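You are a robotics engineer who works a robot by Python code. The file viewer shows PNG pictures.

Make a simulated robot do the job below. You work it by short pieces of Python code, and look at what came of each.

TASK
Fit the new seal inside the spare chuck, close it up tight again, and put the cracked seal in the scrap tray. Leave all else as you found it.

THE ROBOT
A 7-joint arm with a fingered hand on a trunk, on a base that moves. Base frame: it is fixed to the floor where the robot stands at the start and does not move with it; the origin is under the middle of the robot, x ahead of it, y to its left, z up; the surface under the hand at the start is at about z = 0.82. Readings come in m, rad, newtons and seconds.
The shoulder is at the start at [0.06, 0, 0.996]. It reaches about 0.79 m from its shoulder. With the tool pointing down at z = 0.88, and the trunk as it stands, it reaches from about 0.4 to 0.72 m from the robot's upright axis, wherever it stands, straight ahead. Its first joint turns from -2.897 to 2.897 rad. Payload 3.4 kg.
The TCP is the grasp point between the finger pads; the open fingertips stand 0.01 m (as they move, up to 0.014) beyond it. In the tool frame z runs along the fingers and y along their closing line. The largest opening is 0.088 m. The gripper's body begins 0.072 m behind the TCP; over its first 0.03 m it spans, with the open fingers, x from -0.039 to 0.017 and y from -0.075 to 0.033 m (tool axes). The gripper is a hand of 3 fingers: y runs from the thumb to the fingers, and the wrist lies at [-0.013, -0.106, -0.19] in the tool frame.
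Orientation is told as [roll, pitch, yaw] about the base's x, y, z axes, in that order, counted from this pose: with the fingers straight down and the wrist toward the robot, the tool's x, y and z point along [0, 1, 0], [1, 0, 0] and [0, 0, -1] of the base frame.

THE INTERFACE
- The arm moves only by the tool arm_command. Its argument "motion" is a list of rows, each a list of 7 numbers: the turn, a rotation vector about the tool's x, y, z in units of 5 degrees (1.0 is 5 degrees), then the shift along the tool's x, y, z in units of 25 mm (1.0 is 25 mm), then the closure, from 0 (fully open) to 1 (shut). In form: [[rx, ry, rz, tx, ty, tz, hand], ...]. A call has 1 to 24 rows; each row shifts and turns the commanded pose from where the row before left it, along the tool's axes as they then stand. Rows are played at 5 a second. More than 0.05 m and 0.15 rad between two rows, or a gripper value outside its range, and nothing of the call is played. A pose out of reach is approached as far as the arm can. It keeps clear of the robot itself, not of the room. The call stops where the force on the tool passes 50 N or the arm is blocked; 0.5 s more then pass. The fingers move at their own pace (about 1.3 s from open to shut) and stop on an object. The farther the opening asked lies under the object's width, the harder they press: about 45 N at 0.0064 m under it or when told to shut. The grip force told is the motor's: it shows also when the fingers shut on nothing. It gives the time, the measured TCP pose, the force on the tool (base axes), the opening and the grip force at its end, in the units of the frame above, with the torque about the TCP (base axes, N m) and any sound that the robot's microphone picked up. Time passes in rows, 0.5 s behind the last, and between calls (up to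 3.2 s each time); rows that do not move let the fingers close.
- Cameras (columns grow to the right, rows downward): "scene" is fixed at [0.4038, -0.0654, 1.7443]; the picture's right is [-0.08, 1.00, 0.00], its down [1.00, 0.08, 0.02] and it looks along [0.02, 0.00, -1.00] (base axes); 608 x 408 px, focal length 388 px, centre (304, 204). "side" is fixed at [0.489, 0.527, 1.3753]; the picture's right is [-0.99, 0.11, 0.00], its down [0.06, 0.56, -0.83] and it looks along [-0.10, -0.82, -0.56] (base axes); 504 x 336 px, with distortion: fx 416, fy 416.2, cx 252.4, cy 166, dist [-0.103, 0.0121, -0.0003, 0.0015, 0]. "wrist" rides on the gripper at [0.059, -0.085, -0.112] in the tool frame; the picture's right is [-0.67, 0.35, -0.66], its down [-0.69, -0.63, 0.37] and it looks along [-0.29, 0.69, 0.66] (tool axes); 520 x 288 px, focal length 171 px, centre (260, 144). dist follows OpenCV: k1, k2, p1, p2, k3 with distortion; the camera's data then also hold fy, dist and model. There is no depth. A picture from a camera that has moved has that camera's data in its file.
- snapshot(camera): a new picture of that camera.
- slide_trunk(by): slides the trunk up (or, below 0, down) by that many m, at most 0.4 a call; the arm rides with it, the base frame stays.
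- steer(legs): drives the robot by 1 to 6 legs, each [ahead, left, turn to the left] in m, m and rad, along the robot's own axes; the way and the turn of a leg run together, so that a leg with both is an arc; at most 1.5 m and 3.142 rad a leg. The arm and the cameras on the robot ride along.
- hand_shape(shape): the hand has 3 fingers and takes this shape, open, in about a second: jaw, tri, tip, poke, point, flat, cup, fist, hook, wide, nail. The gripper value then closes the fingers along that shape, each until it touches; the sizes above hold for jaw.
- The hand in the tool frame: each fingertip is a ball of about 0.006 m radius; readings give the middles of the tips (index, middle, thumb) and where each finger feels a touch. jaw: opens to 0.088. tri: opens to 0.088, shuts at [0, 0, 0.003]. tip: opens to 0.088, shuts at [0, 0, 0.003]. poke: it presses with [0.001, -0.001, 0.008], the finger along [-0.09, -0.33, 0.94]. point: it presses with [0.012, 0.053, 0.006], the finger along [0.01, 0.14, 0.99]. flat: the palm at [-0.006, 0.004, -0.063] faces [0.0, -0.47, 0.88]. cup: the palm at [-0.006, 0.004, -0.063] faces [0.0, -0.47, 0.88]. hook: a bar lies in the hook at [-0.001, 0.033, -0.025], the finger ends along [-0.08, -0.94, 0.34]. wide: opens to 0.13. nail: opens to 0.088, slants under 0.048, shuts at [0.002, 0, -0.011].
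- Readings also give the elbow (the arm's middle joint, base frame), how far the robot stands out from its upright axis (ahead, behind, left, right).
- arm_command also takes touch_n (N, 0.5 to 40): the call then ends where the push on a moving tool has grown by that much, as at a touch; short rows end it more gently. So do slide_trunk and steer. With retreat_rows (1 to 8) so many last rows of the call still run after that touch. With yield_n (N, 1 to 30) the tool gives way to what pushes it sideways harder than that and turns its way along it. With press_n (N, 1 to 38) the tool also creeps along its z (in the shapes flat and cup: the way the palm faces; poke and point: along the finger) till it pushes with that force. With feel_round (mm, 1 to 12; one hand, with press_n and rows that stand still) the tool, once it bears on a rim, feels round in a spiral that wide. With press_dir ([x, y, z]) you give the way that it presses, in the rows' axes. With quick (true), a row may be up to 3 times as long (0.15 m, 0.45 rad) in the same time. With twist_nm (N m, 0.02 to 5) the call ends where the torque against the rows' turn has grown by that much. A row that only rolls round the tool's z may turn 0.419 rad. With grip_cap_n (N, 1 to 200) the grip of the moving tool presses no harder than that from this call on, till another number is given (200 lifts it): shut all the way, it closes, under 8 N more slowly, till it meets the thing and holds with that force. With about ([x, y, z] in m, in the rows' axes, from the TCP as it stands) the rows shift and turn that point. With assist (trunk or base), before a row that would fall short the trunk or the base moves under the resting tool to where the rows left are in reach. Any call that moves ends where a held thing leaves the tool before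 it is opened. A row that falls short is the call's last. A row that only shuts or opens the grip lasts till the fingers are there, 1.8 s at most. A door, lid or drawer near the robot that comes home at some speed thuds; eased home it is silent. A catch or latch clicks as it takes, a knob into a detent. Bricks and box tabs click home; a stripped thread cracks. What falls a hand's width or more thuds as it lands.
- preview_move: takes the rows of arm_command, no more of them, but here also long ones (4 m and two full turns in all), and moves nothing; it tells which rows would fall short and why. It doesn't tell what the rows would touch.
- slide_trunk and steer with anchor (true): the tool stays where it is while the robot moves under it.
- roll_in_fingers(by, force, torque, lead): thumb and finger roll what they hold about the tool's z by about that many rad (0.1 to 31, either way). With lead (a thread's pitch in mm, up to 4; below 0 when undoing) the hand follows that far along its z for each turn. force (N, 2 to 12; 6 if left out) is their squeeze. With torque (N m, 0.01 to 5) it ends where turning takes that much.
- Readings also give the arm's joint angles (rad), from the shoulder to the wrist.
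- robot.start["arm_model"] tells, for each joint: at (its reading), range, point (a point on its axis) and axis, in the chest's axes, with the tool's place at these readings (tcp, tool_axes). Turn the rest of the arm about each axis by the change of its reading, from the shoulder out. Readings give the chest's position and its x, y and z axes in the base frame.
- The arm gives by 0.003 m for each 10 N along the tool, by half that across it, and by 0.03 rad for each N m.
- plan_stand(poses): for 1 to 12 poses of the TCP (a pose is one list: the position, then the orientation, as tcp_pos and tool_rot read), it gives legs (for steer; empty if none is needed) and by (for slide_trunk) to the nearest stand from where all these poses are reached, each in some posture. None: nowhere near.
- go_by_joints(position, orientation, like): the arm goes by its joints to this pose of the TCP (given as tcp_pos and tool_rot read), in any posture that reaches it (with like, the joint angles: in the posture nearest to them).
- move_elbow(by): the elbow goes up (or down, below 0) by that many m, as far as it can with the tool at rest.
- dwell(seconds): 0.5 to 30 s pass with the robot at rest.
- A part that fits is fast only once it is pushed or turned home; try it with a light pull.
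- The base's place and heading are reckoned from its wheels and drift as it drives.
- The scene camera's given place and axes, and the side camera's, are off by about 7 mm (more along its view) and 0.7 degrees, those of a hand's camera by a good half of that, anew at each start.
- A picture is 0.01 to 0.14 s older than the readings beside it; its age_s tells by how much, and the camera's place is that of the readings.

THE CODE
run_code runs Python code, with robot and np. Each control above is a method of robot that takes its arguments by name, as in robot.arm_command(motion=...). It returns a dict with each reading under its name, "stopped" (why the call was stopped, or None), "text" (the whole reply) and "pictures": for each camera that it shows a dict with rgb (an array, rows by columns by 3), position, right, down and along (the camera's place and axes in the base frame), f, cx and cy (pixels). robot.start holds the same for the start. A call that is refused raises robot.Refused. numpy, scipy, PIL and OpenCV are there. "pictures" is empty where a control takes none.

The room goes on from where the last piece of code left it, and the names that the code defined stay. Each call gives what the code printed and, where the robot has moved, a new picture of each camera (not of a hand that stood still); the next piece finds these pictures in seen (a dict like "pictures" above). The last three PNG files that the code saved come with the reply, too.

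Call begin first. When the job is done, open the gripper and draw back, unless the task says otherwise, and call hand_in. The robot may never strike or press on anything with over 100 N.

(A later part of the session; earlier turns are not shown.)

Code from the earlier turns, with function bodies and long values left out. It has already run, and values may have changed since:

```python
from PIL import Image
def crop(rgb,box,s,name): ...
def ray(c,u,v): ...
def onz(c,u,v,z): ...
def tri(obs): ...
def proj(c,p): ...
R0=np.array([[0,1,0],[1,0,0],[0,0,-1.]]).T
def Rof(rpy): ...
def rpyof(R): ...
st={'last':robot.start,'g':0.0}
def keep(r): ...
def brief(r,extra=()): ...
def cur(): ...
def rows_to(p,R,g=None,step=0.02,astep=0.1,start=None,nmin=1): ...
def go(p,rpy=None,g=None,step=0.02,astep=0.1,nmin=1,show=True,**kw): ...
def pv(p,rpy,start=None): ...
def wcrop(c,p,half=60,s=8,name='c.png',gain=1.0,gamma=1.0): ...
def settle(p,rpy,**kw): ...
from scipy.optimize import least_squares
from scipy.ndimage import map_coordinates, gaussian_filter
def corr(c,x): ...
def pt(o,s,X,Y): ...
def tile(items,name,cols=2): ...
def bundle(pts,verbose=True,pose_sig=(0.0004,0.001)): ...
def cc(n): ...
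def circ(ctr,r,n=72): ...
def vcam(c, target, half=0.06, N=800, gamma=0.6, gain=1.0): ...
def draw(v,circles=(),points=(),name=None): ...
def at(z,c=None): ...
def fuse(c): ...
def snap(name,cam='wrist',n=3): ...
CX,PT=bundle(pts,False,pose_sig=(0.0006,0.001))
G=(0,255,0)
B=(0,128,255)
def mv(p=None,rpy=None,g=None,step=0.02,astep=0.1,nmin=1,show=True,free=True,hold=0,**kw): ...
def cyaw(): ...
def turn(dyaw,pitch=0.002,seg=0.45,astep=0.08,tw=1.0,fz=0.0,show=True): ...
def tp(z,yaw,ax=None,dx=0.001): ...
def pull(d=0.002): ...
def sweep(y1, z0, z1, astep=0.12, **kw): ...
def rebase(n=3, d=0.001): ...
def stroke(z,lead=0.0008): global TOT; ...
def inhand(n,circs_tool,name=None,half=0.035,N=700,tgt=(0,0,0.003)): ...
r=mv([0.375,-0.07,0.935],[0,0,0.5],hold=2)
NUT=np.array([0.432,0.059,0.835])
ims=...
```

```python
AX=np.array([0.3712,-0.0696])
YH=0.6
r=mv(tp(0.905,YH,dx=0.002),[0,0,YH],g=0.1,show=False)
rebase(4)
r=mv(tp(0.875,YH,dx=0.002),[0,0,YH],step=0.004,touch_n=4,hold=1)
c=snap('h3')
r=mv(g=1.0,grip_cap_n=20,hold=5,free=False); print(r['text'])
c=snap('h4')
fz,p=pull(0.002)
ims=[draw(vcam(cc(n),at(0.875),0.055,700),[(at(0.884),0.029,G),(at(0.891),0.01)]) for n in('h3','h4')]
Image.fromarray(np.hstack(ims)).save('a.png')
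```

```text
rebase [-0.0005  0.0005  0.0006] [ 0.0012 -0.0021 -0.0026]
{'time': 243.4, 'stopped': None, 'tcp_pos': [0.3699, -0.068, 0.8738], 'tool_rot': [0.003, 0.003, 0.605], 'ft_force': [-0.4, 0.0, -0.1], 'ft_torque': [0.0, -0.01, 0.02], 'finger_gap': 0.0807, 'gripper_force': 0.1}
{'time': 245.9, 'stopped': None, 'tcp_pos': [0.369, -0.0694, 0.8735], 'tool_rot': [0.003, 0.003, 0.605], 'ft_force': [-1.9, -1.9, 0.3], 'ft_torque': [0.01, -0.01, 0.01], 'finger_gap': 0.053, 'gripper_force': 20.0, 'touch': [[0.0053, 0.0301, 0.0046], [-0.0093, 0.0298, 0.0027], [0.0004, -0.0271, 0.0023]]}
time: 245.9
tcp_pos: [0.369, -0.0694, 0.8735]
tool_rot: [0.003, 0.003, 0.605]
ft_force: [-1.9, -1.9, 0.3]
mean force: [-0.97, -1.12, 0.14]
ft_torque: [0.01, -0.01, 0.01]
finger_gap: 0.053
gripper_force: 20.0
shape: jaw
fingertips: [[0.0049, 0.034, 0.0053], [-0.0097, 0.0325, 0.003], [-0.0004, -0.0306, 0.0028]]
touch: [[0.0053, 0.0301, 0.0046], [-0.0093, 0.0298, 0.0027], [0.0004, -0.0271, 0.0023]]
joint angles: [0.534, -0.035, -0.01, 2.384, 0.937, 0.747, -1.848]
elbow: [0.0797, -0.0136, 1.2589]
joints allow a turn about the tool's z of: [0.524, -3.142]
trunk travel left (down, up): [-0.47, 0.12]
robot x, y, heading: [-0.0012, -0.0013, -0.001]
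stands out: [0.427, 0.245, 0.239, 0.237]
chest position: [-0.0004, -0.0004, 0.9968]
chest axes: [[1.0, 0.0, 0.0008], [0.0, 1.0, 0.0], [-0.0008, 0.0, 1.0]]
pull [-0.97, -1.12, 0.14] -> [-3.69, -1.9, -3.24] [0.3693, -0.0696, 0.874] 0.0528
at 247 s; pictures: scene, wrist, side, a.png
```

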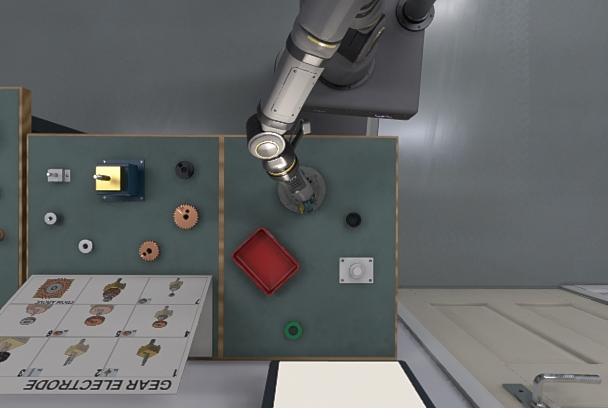

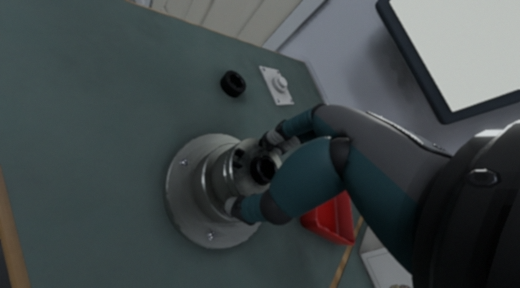

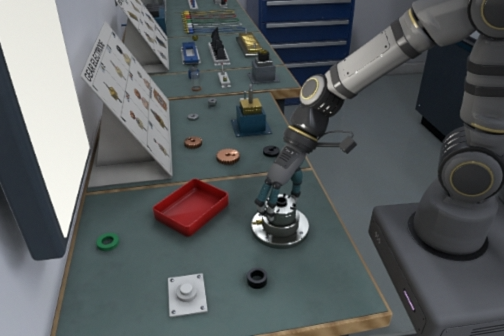

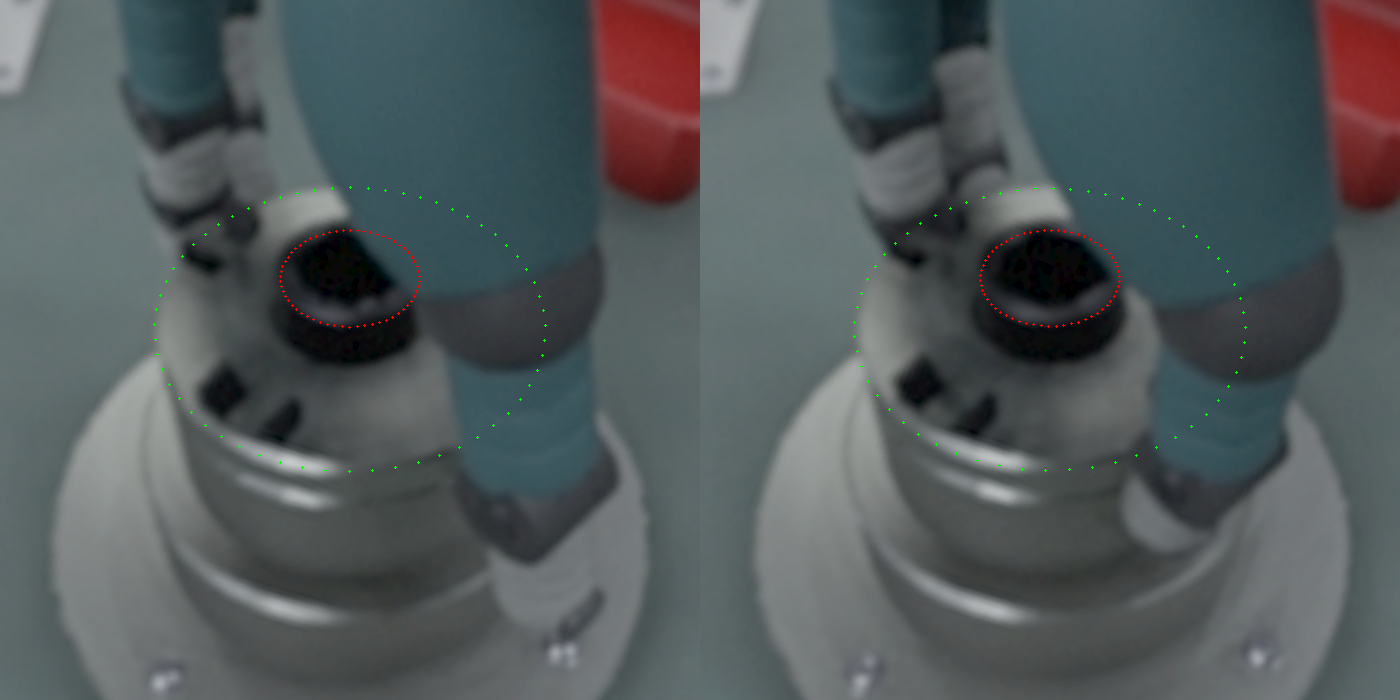

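```python
def slide(dz,n,fzlim=9,show=True,k=0.00012):
    for i in range(n):
        f=np.array(st['last'].get('mean force') or st['last']['ft_force'])
        dp=np.clip(f*[k,k,0],-0.0007,0.0007)+[0,0,dz]
        r=mv(st['cmd'][0]+dp,step=0.002,hold=3,free=False,show=False)
        f=r.get('mean force')
        if show: print(st['cmd'][0],r['tcp_pos'],f,r['ft_torque'],r['finger_gap'],r['stopped'])
        if r['stopped'] or abs(f[2])>fzlim: break
    return r
HEAD_GRIP=(st['cmd'][0]-[0,0,0.002],st['cmd'][1].copy())
r=slide(0.002,3)
if abs(r['mean force'][2])<9: r=slide(0.004,3)
c=snap('h5')
draw(vcam(cc('h5'),at(0.875),0.055,800),[],name='a.png')
c=snap('d3','side',n=4); Image.fromarray(vcam(c,at(0.875)+np.array([0.012,0,0]),0.07,900,gamma=0.7)['rgb']).save('b.png')
```

```text
[ 0.3696 -0.0682  0.8788] [0.3688, -0.0697, 0.8775] [-2.19, -1.3, -3.67] [0.02, -0.02, -0.01] 0.0527 None
[ 0.3693 -0.0683  0.8808] [0.3694, -0.0708, 0.879] [-1.83, -1.43, -3.71] [0.04, 0.0, 0.0] 0.0527 None
[ 0.3691 -0.0685  0.8828] [0.3687, -0.0694, 0.8823] [-2.22, -1.73, -3.42] [-0.02, -0.03, -0.01] 0.0527 None
[ 0.3688 -0.0687  0.8868] [0.3691, -0.0698, 0.885] [-1.92, -1.45, -3.89] [0.04, -0.03, 0.04] 0.0524 None
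[ 0.3686 -0.0689  0.8908] [0.369, -0.0698, 0.8895] [-1.55, -1.18, -3.43] [0.01, -0.02, 0.03] 0.0524 None
[ 0.3684 -0.069   0.8948] [0.3696, -0.0691, 0.8932] [-0.23, -1.03, -3.54] [-0.03, 0.01, 0.01] 0.0523 None
at 255 s; pictures: scene, wrist, side, a.png, b.png
```

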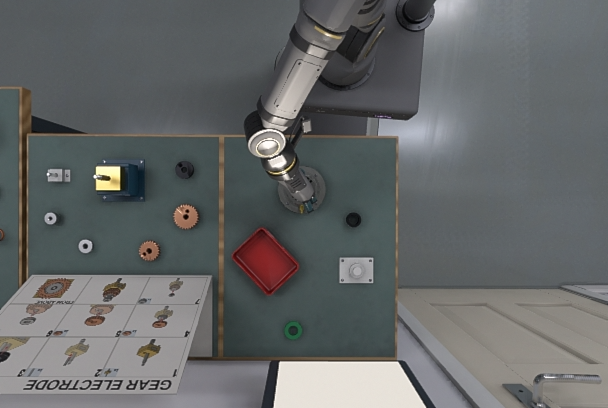

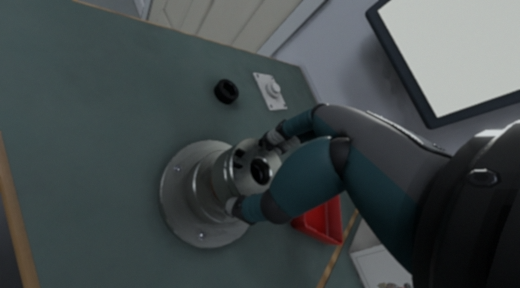

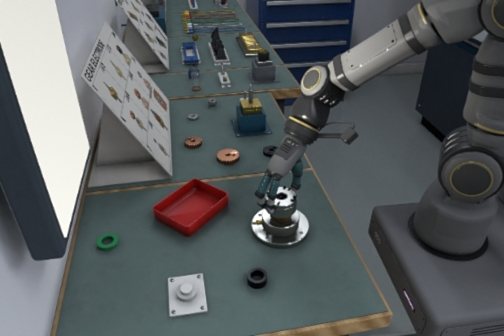

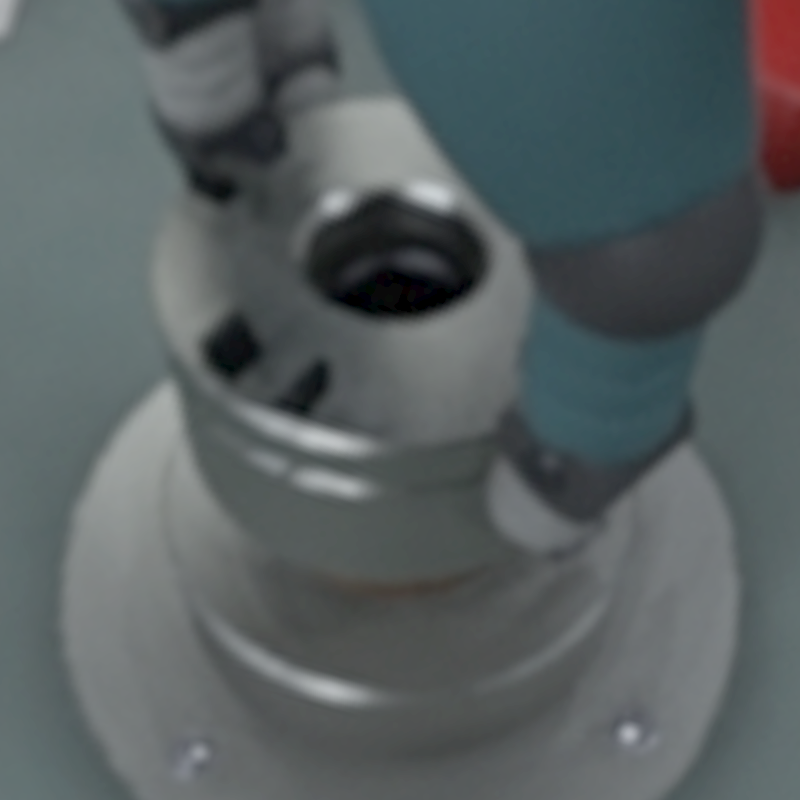

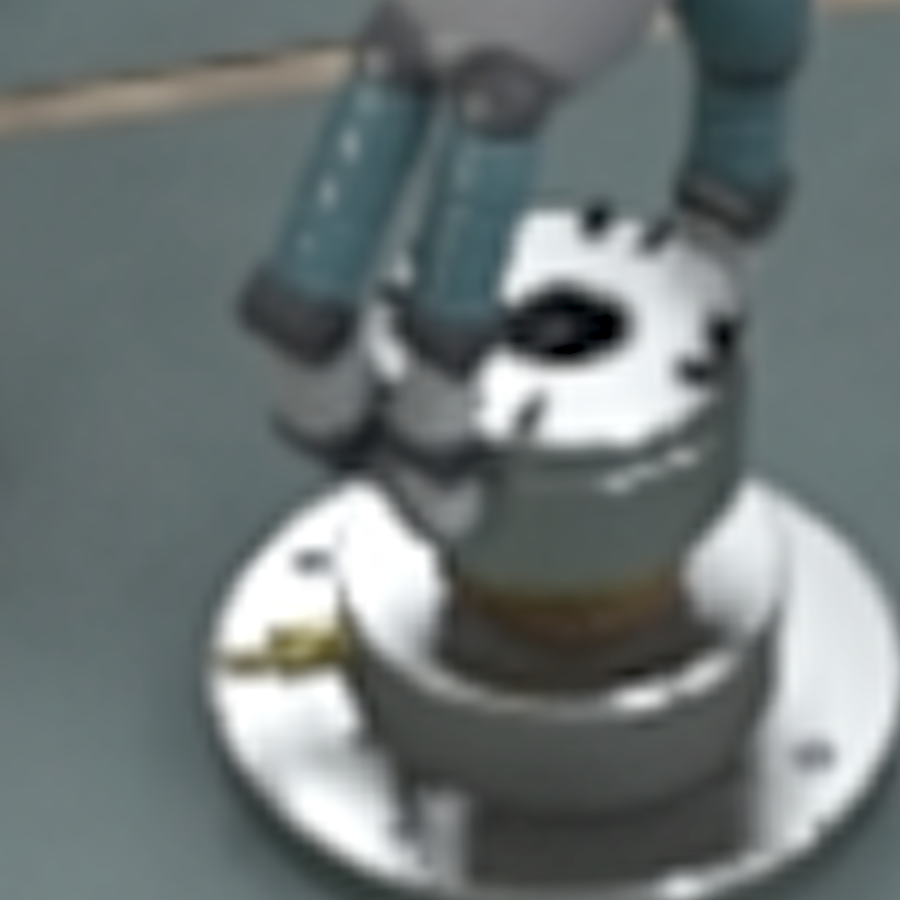

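```python
r=slide(0.005,5)
HEAD_OUT=(st['cmd'][0].copy(),st['cmd'][1].copy())
r=mv(st['cmd'][0]+[0,0,0.025],step=0.005,hold=2)
c=snap('h6')
draw(vcam(cc('h6'),at(0.89),0.07,800),[],name='a.png')
c=snap('d4','side',n=4); Image.fromarray(vcam(c,at(0.895)+np.array([0.012,0,0]),0.08,900,gamma=0.7)['rgb']).save('b.png')
```

```text
[ 0.3684 -0.0692  0.8998] [0.3686, -0.0687, 0.8998] [-0.35, 0.22, -2.86] [-0.01, -0.02, 0.03] 0.0519 None
[ 0.3684 -0.0691  0.9048] [0.3689, -0.0692, 0.9042] [-0.09, 0.15, -2.9] [0.01, 0.03, 0.01] 0.0519 None
[ 0.3683 -0.0691  0.9098] [0.3701, -0.069, 0.9108] [-0.05, -0.04, -3.01] [-0.02, 0.01, 0.0] 0.0519 None
[ 0.3683 -0.0691  0.9148] [0.3691, -0.0695, 0.9137] [0.27, -0.15, -3.03] [-0.02, 0.01, 0.02] 0.0519 None
[ 0.3684 -0.0691  0.9198] [0.3691, -0.0693, 0.9193] [-0.4, 0.17, -2.97] [0.0, 0.01, -0.05] 0.0519 None
{'time': 262.8, 'stopped': None, 'tcp_pos': [0.3693, -0.0704, 0.9458], 'tool_rot': [0.003, 0.003, 0.607], 'ft_force': [-0.6, 0.5, -2.9], 'ft_torque': [-0.03, 0.0, -0.01], 'finger_gap': 0.0519, 'gripper_force': 20.0, 'touch': [[0.0053, 0.0312, 0.0047], [-0.0086, 0.0293, 0.0032], [0.0003, -0.0273, 0.0024]]}
at 263 s; pictures: scene, wrist, side, a.png, b.png
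```

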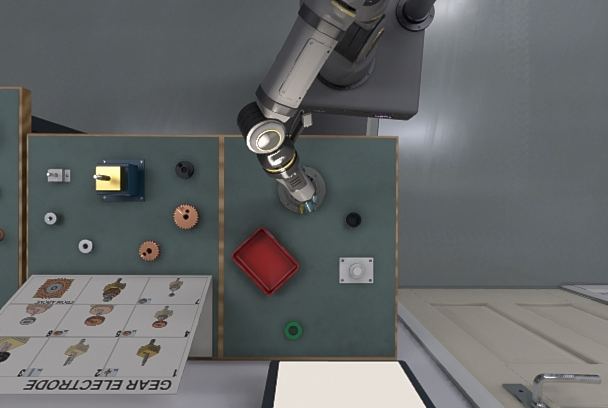

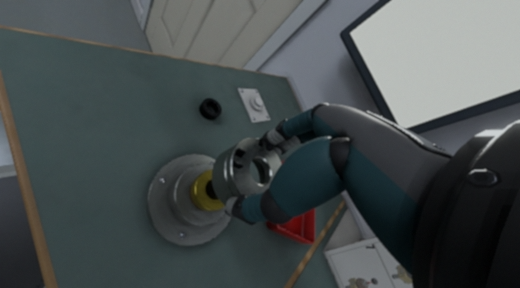

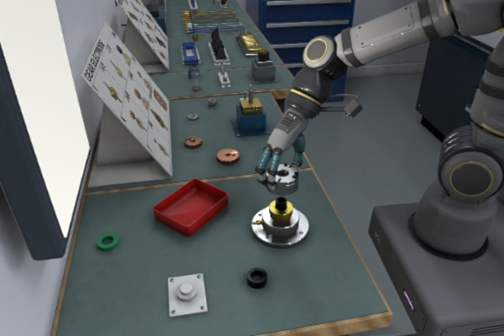

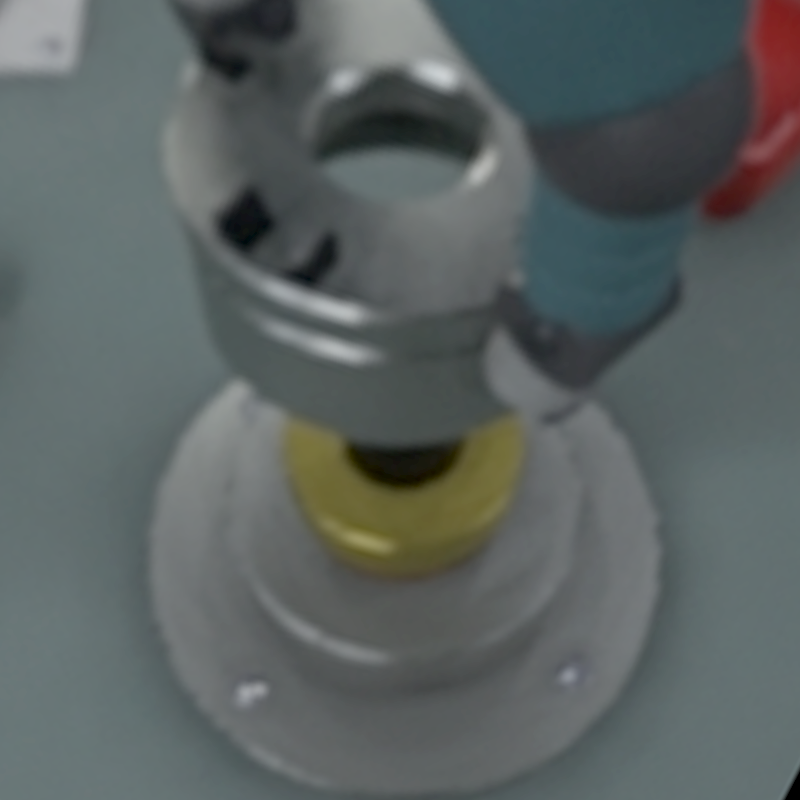

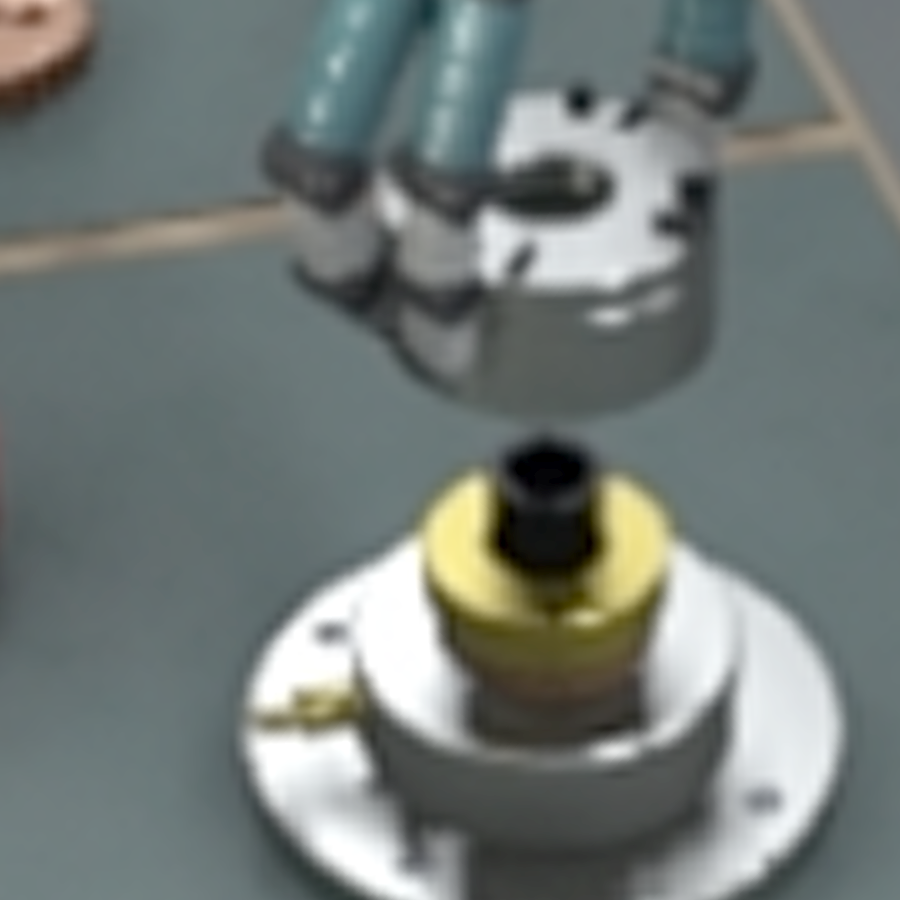

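```python
r=mv([0.48,-0.01,0.945],[0,0,YH],step=0.012,show=False)
r=mv([0.48,-0.01,0.856],[0,0,YH],step=0.01,hold=1)
r=mv([0.48,-0.01,0.832],[0,0,YH],step=0.0015,touch_n=4); print(r['text'])
r=keep(robot.dwell(seconds=0.6)); print(r.get('mean force'),r['ft_force'])
c=snap('h7')
```

```text
{'time': 267.9, 'stopped': None, 'tcp_pos': [0.4804, -0.0107, 0.8539], 'tool_rot': [-0.002, 0.001, 0.6], 'ft_force': [0.7, -0.7, -3.6], 'ft_torque': [0.01, 0.05, -0.01], 'finger_gap': 0.0519, 'gripper_force': 20.0, 'touch': [[0.0056, 0.0305, 0.0042], [-0.0082, 0.0298, 0.0031], [0.0002, -0.0261, 0.002]]}
{'time': 270.9, 'stopped': "stopped in row 13: the force on the tool changed by as much as was asked; the commanded pose now lies on the row's line, as far along as the tool got", 'tcp_pos': [0.4809, -0.0104, 0.8413], 'tool_rot': [-0.002, 0.001, 0.6], 'ft_force': [0.6, -0.8, -0.7], 'ft_torque': [-0.04, 0.04, -0.01], 'finger_gap': 0.0527, 'gripper_force': 19.2, 'touch': [[0.005, 0.031, 0.0045], [-0.0091, 0.0296, 0.0021], [0.0004, -0.0259, 0.0018]]}
time: 270.9
tcp_pos: [0.4809, -0.0104, 0.8413]
tool_rot: [-0.002, 0.001, 0.6]
ft_force: [0.6, -0.8, -0.7]
ft_torque: [-0.04, 0.04, -0.01]
finger_gap: 0.0527
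gripper_force: 19.2
shape: jaw
fingertips: [[0.0049, 0.034, 0.0053], [-0.0092, 0.0336, 0.0025], [-0.0007, -0.0298, 0.0035]]
touch: [[0.005, 0.031, 0.0045], [-0.0091, 0.0296, 0.0021], [0.0004, -0.0259, 0.0018]]
joint angles: [0.501, 0.323, 0.291, 2.077, 0.927, 0.475, -1.625]
elbow: [0.1617, -0.0472, 1.2338]
joints allow a turn about the tool's z of: [0.524, -2.967]
trunk travel left (down, up): [-0.469, 0.121]
robot x, y, heading: [-0.0012, -0.0013, -0.001]
stands out: [0.538, 0.245, 0.239, 0.236]
chest position: [-0.0003, 0.0005, 0.9964]
chest axes: [[1.0, 0.0, 0.0001], [0.0, 1.0, -0.0004], [-0.0001, 0.0004, 1.0]]
stopped in row 13: the force on the tool changed by as much as was asked; the commanded pose now lies on the row's line, as far along as the tool got
[0.42, -0.07, -1.54] [0.6, -0.5, 0.5]
at 272 s; pictures: scene, wrist, side
```

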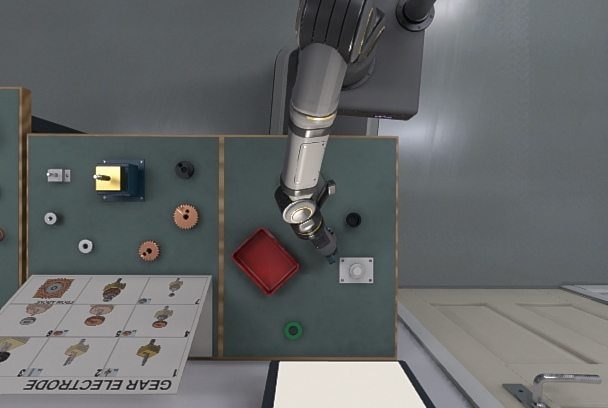

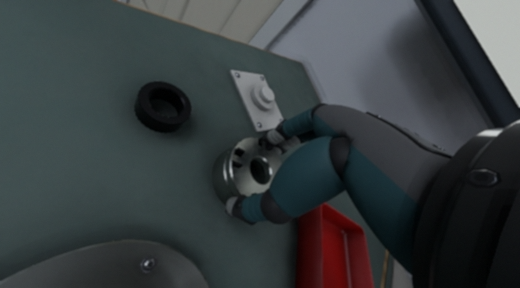

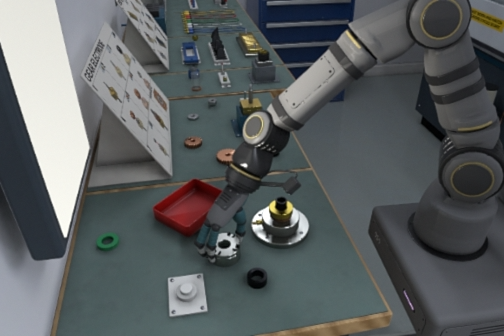

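```python
r=mv(st['cmd'][0]+[0,0,-0.0006],hold=3,free=False); print(r.get('mean force'))
r=mv(g=0.1,hold=2,free=False)
c=snap('h8')
r=mv(st['cmd'][0]+[0,0,0.04],step=0.01,hold=1)
c=snap('h9')
r=mv([0.47,-0.02,0.93],[0,0,0.4],show=False)
r=mv([0.32,-0.09,0.935],[0,0,1.2],hold=2)
c=snap('b1')
r=mv([0.43,-0.11,0.925],[0,0,0.0],hold=2)
c=snap('b2')
r=mv([0.375,-0.07,0.915],[0,0,0.6],hold=2)
c=snap('b3')
cs=[(at(0.891),0.01),(at(0.872),0.022,G),(at(0.853),0.021,B),(at(0.853),0.035,B)]
ims=[draw(vcam(cc(n),at(0.87),0.042,600),cs) for n in('b1','b2','b3')]+[vcam(snap('d5','side',n=6),at(0.87)+np.array([0.016,0,0]),0.045,600,gamma=0.7)['rgb']]
Image.fromarray(np.vstack([np.hstack(ims[:2]),np.hstack(ims[2:])])).save('a.png')
```

```text
{'time': 272.4, 'stopped': None, 'tcp_pos': [0.4808, -0.0102, 0.8413], 'tool_rot': [-0.002, 0.001, 0.6], 'ft_force': [0.0, 0.6, -1.9], 'ft_torque': [-0.02, 0.0, -0.04], 'finger_gap': 0.0527, 'gripper_force': 19.8, 'touch': [[0.0049, 0.031, 0.0044], [-0.0077, 0.0303, 0.003], [-0.0004, -0.0259, 0.0016]]}
[0.29, -0.08, -1.16]
{'time': 274.2, 'stopped': None, 'tcp_pos': [0.4808, -0.0106, 0.8407], 'tool_rot': [-0.002, 0.001, 0.6], 'ft_force': [0.4, 0.7, 0.0], 'ft_torque': [-0.01, 0.0, 0.01], 'finger_gap': 0.0791, 'gripper_force': 0.1}
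{'time': 275.8, 'stopped': None, 'tcp_pos': [0.48, -0.0107, 0.88], 'tool_rot': [-0.002, 0.001, 0.6], 'ft_force': [0.2, 0.3, 0.0], 'ft_torque': [0.0, -0.01, 0.0], 'finger_gap': 0.0789, 'gripper_force': 0.0}
{'time': 279.4, 'stopped': None, 'tcp_pos': [0.3187, -0.0899, 0.9334], 'tool_rot': [-0.002, -0.002, 1.204], 'ft_force': [1.0, 1.0, 0.0], 'ft_torque': [-0.04, -0.02, 0.05], 'finger_gap': 0.0789, 'gripper_force': 0.1}
{'time': 282.4, 'stopped': None, 'tcp_pos': [0.4313, -0.1102, 0.9246], 'tool_rot': [0.006, -0.002, -0.002], 'ft_force': [-0.2, -0.7, -0.6], 'ft_torque': [-0.02, -0.02, 0.04], 'finger_gap': 0.0789, 'gripper_force': 0.0}
{'time': 284.3, 'stopped': None, 'tcp_pos': [0.3757, -0.0698, 0.9152], 'tool_rot': [-0.004, 0.003, 0.597], 'ft_force': [0.3, -0.6, -0.3], 'ft_torque': [0.0, 0.01, 0.02], 'finger_gap': 0.0789, 'gripper_force': 0.0}
at 284 s; pictures: scene, wrist, side, a.png
```

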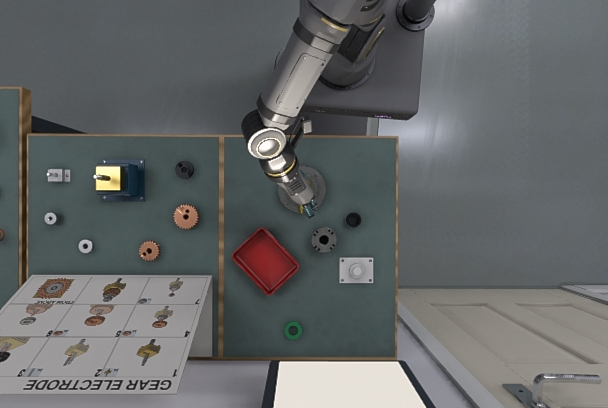

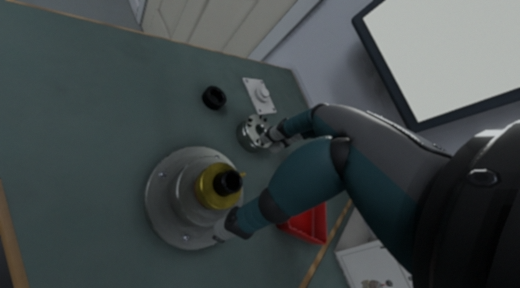

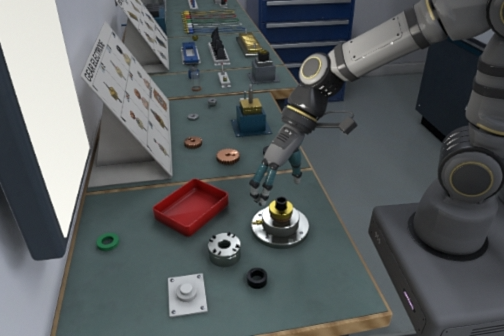

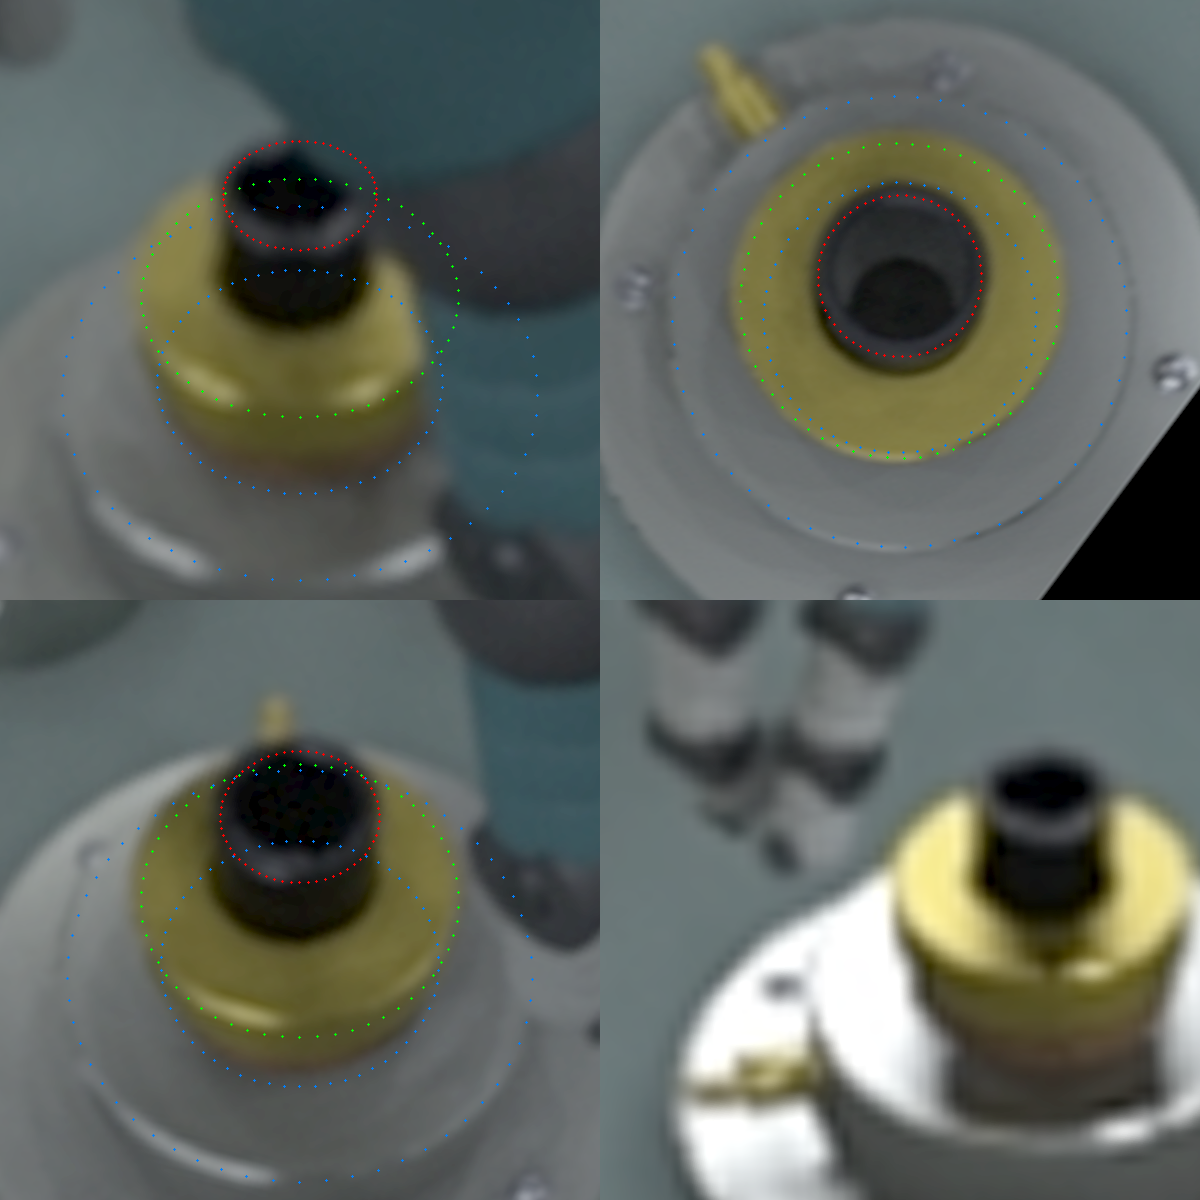

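```python
def edgepts(c,ctr,r,chan,sign,w=0.003,n=72,amask=None):
    img=chan(c['rgb'].astype(float)); out=[]
    rr=np.linspace(-w,w,41)
    for a in np.linspace(0,2*np.pi,n,endpoint=False):
        e=np.array([np.cos(a),np.sin(a),0])
        if amask is not None:
            to=np.array(c['position'])-ctr; to[2]=0; to/=np.linalg.norm(to)
            if not amask(e@to): continue
        q=proj(c,np.array(ctr)+(r+rr)[:,None]*e)
        if q.min()<2 or q[:,0].max()>518 or q[:,1].max()>286: continue
        pr=map_coordinates(img,[q[:,1]-.5,q[:,0]-.5],order=3,mode='nearest')
        g=np.gradient(gaussian_filter(pr,2))*sign
        i=np.argmax(g)
        if 2<i<38: out.append((q[i],g[i]))
    if not out: return []
    m=np.median([g for _,g in out])
    return [q for q,g in out if g>0.5*m]
gray=lambda im: im.mean(2)
yellow=lambda im: (im[...,0]+im[...,1])/2-im[...,2]
green=lambda im: im[...,1]-(im[...,0]+im[...,2])/2
def fitc(views,ctr,r,chan,sign,fixz=None,fixr=None,w=0.003,amask=None,it=3,verbose=True):
    x=np.array([*ctr,r],float)
    for k in range(it):
        E=[(cc(n) if isinstance(n,str) else n) for n in views]
        Q=[[ray(c,*q) for q in edgepts(c,x[:3],x[3],chan,sign,w,amask=amask)] for c in E]
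        O=np.array([o for q in Q for o,d in q]);Dd=np.array([d for q in Q for o,d in q])
        def res(x):
            pp=O+Dd*((x[2]-O[:,2])/Dd[:,2])[:,None]
            rs=(np.linalg.norm(pp[:,:2]-x[:2],axis=1)-x[3])/0.0004
            ex=[]
            if fixz is not None: ex.append((x[2]-fixz)/0.000001)
            if fixr is not None: ex.append((x[3]-fixr)/0.000001)
            return np.concatenate([rs,ex])
        if fixz is not None: x[2]=fixz
        if fixr is not None: x[3]=fixr
        s=least_squares(res,x,loss='cauchy',x_scale=0.001); x=s.x
    if verbose: print(views if isinstance(views[0],str) else '',x,'n',len(O),'med',round(float(np.median(np.abs(s.fun)))*0.4,2),'mm')
    return x
far=lambda d: d<0.1
print('brass'); fitc(['b1','b2','b3'],at(0.875),0.0225,yellow,-1,amask=far)
print('spindle top'); fitc(['b2','b3','h1','h2'],at(0.893),0.0075,gray,1,w=0.002)
print('seal inner'); fitc(['s1','s2'],PT['seal'],0.011,green,1,amask=lambda d:d>-0.1)
print('seal outer'); fitc(['s1','s2'],PT['seal'],0.02,green,-1,amask=far)
print('peg'); fitc(['p1','p2'],PT['peg'],0.01,gray,-1)
print('step'); fitc(['p1','p2'],PT['peg']-[0,0,0.007],0.018,gray,-1)
pg=PT['peg']
ims=[draw(vcam(cc(n),pg,0.035,600,gamma=1.2,gain=2.0),[(pg,0.0095),(pg-[0,0,0.007],0.0175,G),(pg-[0,0,0.014],0.0175,B)]) for n in('p1','p2','h9')]
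ims+=[draw(vcam(cc('s1'),PT['seal'],0.035,600),[(PT['seal'],0.0105),(PT['seal'],0.02),(at(0.82,PT['seal']),0.02,B)])]
Image.fromarray(np.vstack([np.hstack(ims[:2]),np.hstack(ims[2:])])).save('a.png')
```

```text
brass
['b1', 'b2', 'b3'] [ 0.3715 -0.069   0.8744  0.0228] n 99 med 0.26 mm
spindle top
['b2', 'b3', 'h1', 'h2'] [ 0.3721 -0.0697  0.8941  0.0095] n 257 med 0.54 mm
seal inner
['s1', 's2'] [ 0.7028 -0.0632  0.8288  0.011 ] n 57 med 0.16 mm
seal outer
['s1', 's2'] [ 0.6994 -0.0612  0.8338  0.0204] n 63 med 0.26 mm
peg
['p1', 'p2'] [0.5503 0.0752 0.8394 0.0097] n 133 med 0.14 mm
step
['p1', 'p2'] [0.5504 0.0751 0.8328 0.0167] n 108 med 0.14 mm
at 284 s; pictures: a.png
```

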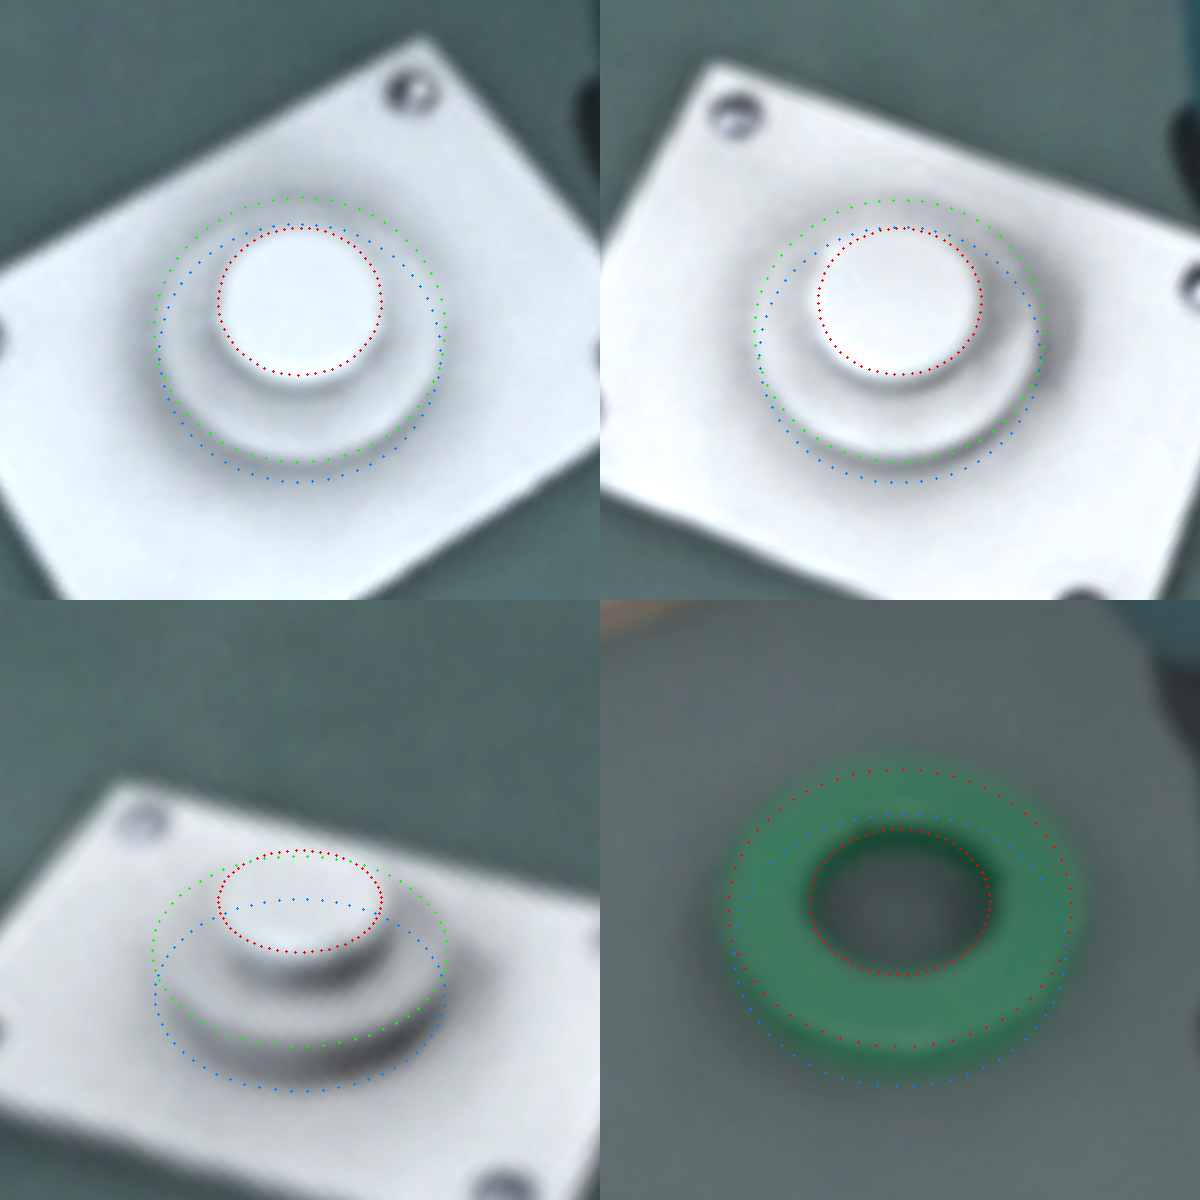

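```python
AX=np.array([0.3714,-0.0693])
r=mv(tp(0.900,YH,dx=0.002),[0,0,YH],g=0.25,show=False)
rebase(4)
r=mv(tp(0.8715,YH,dx=0.002),[0,0,YH],step=0.004,touch_n=4,hold=1)
r=mv(g=1.0,grip_cap_n=14,hold=5,free=False); print(r['fingertips'],r.get('mean force'))
c=snap('b4')
BR_GRIP=(st['cmd'][0].copy(),st['cmd'][1].copy())
r=slide(0.002,3,fzlim=7)
c=snap('b5')
ims=[draw(vcam(cc(n),at(0.87),0.042,700),[(at(0.893),0.01),(at(0.8745),0.0228,G)]) for n in('b4','b5')]
Image.fromarray(np.hstack(ims)).save('a.png')
Image.fromarray(vcam(snap('d6','side',n=6),at(0.87)+np.array([0.005,0,0]),0.05,700,gamma=0.7)['rgb']).save('b.png')
```

```text
rebase [0.0001 0.0004 0.0004] [ 0.0025 -0.0023  0.0035]
{'time': 289.8, 'stopped': None, 'tcp_pos': [0.3696, -0.0682, 0.8709], 'tool_rot': [-0.001, 0.005, 0.598], 'ft_force': [0.2, 0.1, 0.3], 'ft_torque': [0.01, 0.04, -0.01], 'finger_gap': 0.0646, 'gripper_force': 0.0}
{'time': 292.3, 'stopped': None, 'tcp_pos': [0.3697, -0.0681, 0.871], 'tool_rot': [0.001, 0.005, 0.598], 'ft_force': [0.2, 0.1, 1.0], 'ft_torque': [-0.01, 0.02, -0.01], 'finger_gap': 0.0373, 'gripper_force': 14.3, 'touch': [[0.0042, 0.0207, 0.0024], [-0.0079, 0.021, 0.0037], [-0.0003, -0.0229, 0.0019]]}
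[[0.0044, 0.0237, 0.0032], [-0.0089, 0.0235, 0.0032], [-0.0003, -0.0277, 0.0017]] [0.27, 0.29, -0.02]
[ 0.3702 -0.0677  0.8734] [0.3702, -0.0671, 0.8734] [1.1, 0.54, -1.8] [-0.04, 0.0, -0.01] 0.0373 None
[ 0.3703 -0.0677  0.8754] [0.3717, -0.0678, 0.8754] [-0.04, 0.09, -1.13] [-0.02, -0.01, 0.0] 0.0373 None
[ 0.3703 -0.0676  0.8774] [0.3711, -0.0683, 0.8759] [-0.06, 0.89, -1.44] [0.01, -0.01, 0.01] 0.037 None
at 296 s; pictures: scene, wrist, side, a.png, b.png
```

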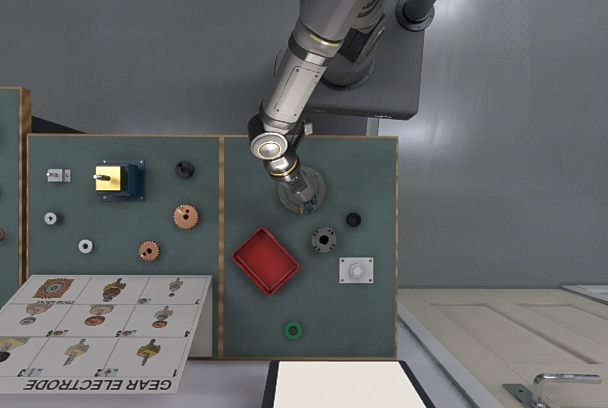

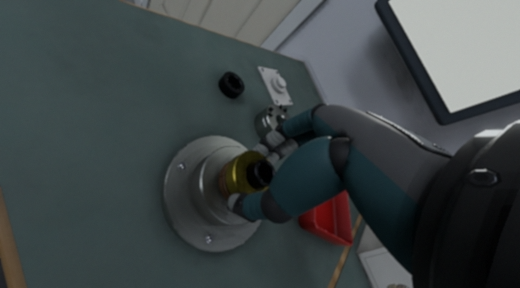

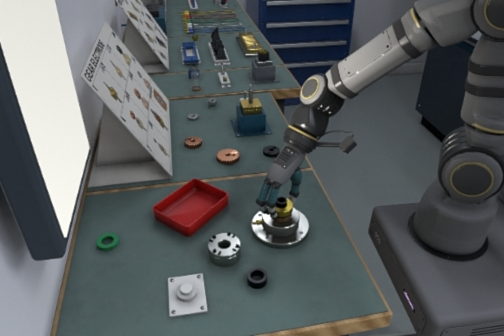

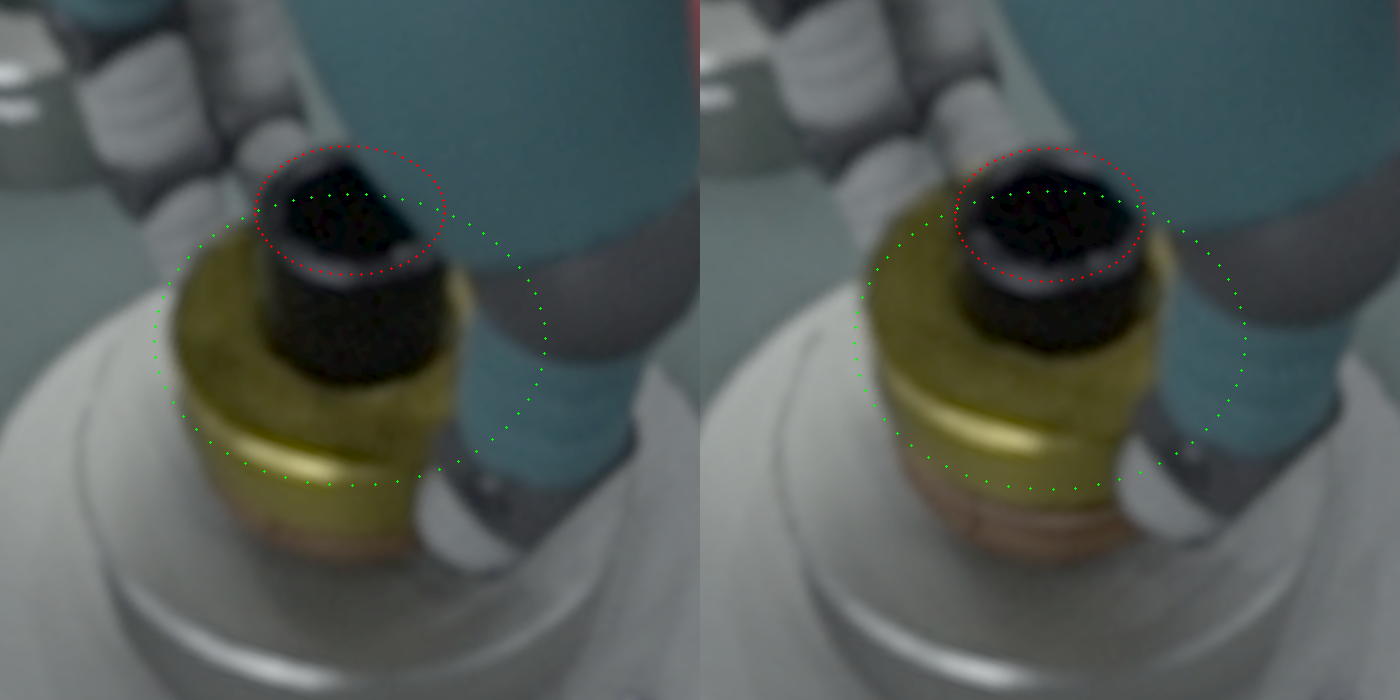

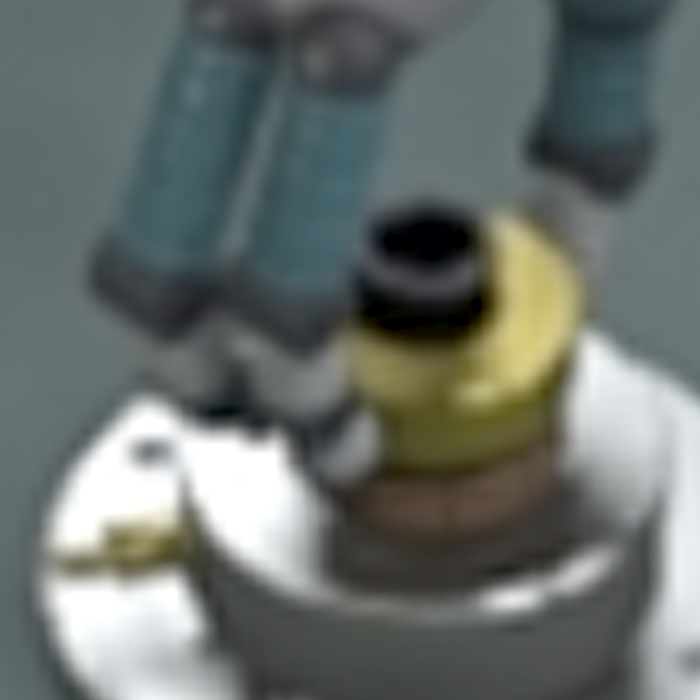

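```python
r=slide(0.005,6,fzlim=7)
BR_OUT=(st['cmd'][0].copy(),st['cmd'][1].copy())
r=mv(st['cmd'][0]+[0,0,0.02],step=0.005,hold=2)
c=snap('b6')
r=mv([0.45,-0.02,0.93],[0,0,YH],step=0.012,show=False)
r=mv([0.549,0.077,0.90],[0,0,YH],step=0.012,hold=2)
c=snap('b7')
def toolcam(n):
    c=cc(n); p,R=c['tcp']; T=R0@R.T; d=dict(c); d['position']=T@(c['position']-p)
    for k in('right','down','along'): d[k]=T@c[k]
    return d
# in this frame: x = tool y, y = tool x, z = -tool z
for n in('b4','b5','b6','b7'):
    x=fitc([toolcam(n)],[-0.001,-0.002,0.0035],0.0115,yellow,1,fixz=0.0035,w=0.003,amask=lambda d:d>0.2)
    x=fitc([toolcam(n)],[-0.001,-0.002,0.0035],0.022,yellow,-1,fixz=0.0035,fixr=0.022,w=0.003,amask=far)
ims=[draw(vcam(toolcam(n),[0,0,0],0.035,600),[([-0.001,-0.002,0.0035],0.0115),([-0.001,-0.002,0.0035],0.022),([-0.001,-0.002,-0.01],0.022,G)]) for n in('b4','b5','b6','b7')]
Image.fromarray(np.vstack([np.hstack(ims[:2]),np.hstack(ims[2:])])).save('a.png')
```

```text
[ 0.3703 -0.0675  0.8824] [0.3705, -0.0669, 0.8825] [0.47, 0.5, -1.29] [0.0, 0.0, 0.02] 0.0367 None
[ 0.3703 -0.0675  0.8874] [0.3694, -0.0679, 0.887] [-0.25, -0.1, -1.17] [0.02, 0.01, 0.0] 0.0367 None
[ 0.3703 -0.0675  0.8924] [0.3719, -0.068, 0.8911] [-0.77, 1.02, -1.81] [0.02, -0.03, 0.03] 0.0367 None
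[ 0.3702 -0.0674  0.8974] [0.3722, -0.0672, 0.8972] [-0.43, -0.21, -1.29] [-0.03, 0.0, 0.02] 0.0367 None
[ 0.3702 -0.0674  0.9024] [0.3708, -0.0666, 0.9026] [0.07, -0.04, -1.1] [0.0, 0.01, 0.01] 0.0367 None
[ 0.3702 -0.0674  0.9074] [0.3714, -0.067, 0.9084] [-0.2, -0.09, -1.21] [0.0, -0.01, -0.01] 0.0367 None
{'time': 304.9, 'stopped': None, 'tcp_pos': [0.3708, -0.0665, 0.9284], 'tool_rot': [-0.001, 0.005, 0.598], 'ft_force': [-1.0, -0.5, -1.0], 'ft_torque': [-0.03, 0.01, -0.03], 'finger_gap': 0.0367, 'gripper_force': 13.9, 'touch': [[0.0041, 0.0205, 0.0033], [-0.0095, 0.0207, 0.004], [-0.0005, -0.0237, 0.0017]]}
{'time': 309.8, 'stopped': None, 'tcp_pos': [0.5506, 0.0768, 0.8994], 'tool_rot': [-0.003, 0.004, 0.597], 'ft_force': [1.5, -0.3, -0.4], 'ft_torque': [-0.03, 0.05, 0.01], 'finger_gap': 0.0367, 'gripper_force': 14.4, 'touch': [[0.0037, 0.0215, 0.0028], [-0.0098, 0.0206, 0.0037], [-0.0004, -0.0225, 0.0013]]}
 [ 0.0009 -0.003   0.0035  0.0113] n 30 med 0.18 mm
 [ 0.0009 -0.0039  0.0035  0.022 ] n 35 med 0.94 mm
 [ 0.0002 -0.0026  0.0035  0.0109] n 31 med 0.14 mm
 [-0.0017 -0.0008  0.0035  0.022 ] n 27 med 1.15 mm
 [-0.0011 -0.0019  0.0035  0.0105] n 31 med 0.16 mm
 [-0.0001 -0.0031  0.0035  0.022 ] n 25 med 0.27 mm
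 [ 0.0002 -0.0032  0.0035  0.0109] n 31 med 0.07 mm
 [ 0.0005 -0.0031  0.0035  0.022 ] n 26 med 0.28 mm
at 310 s; pictures: scene, wrist, side, a.png
```

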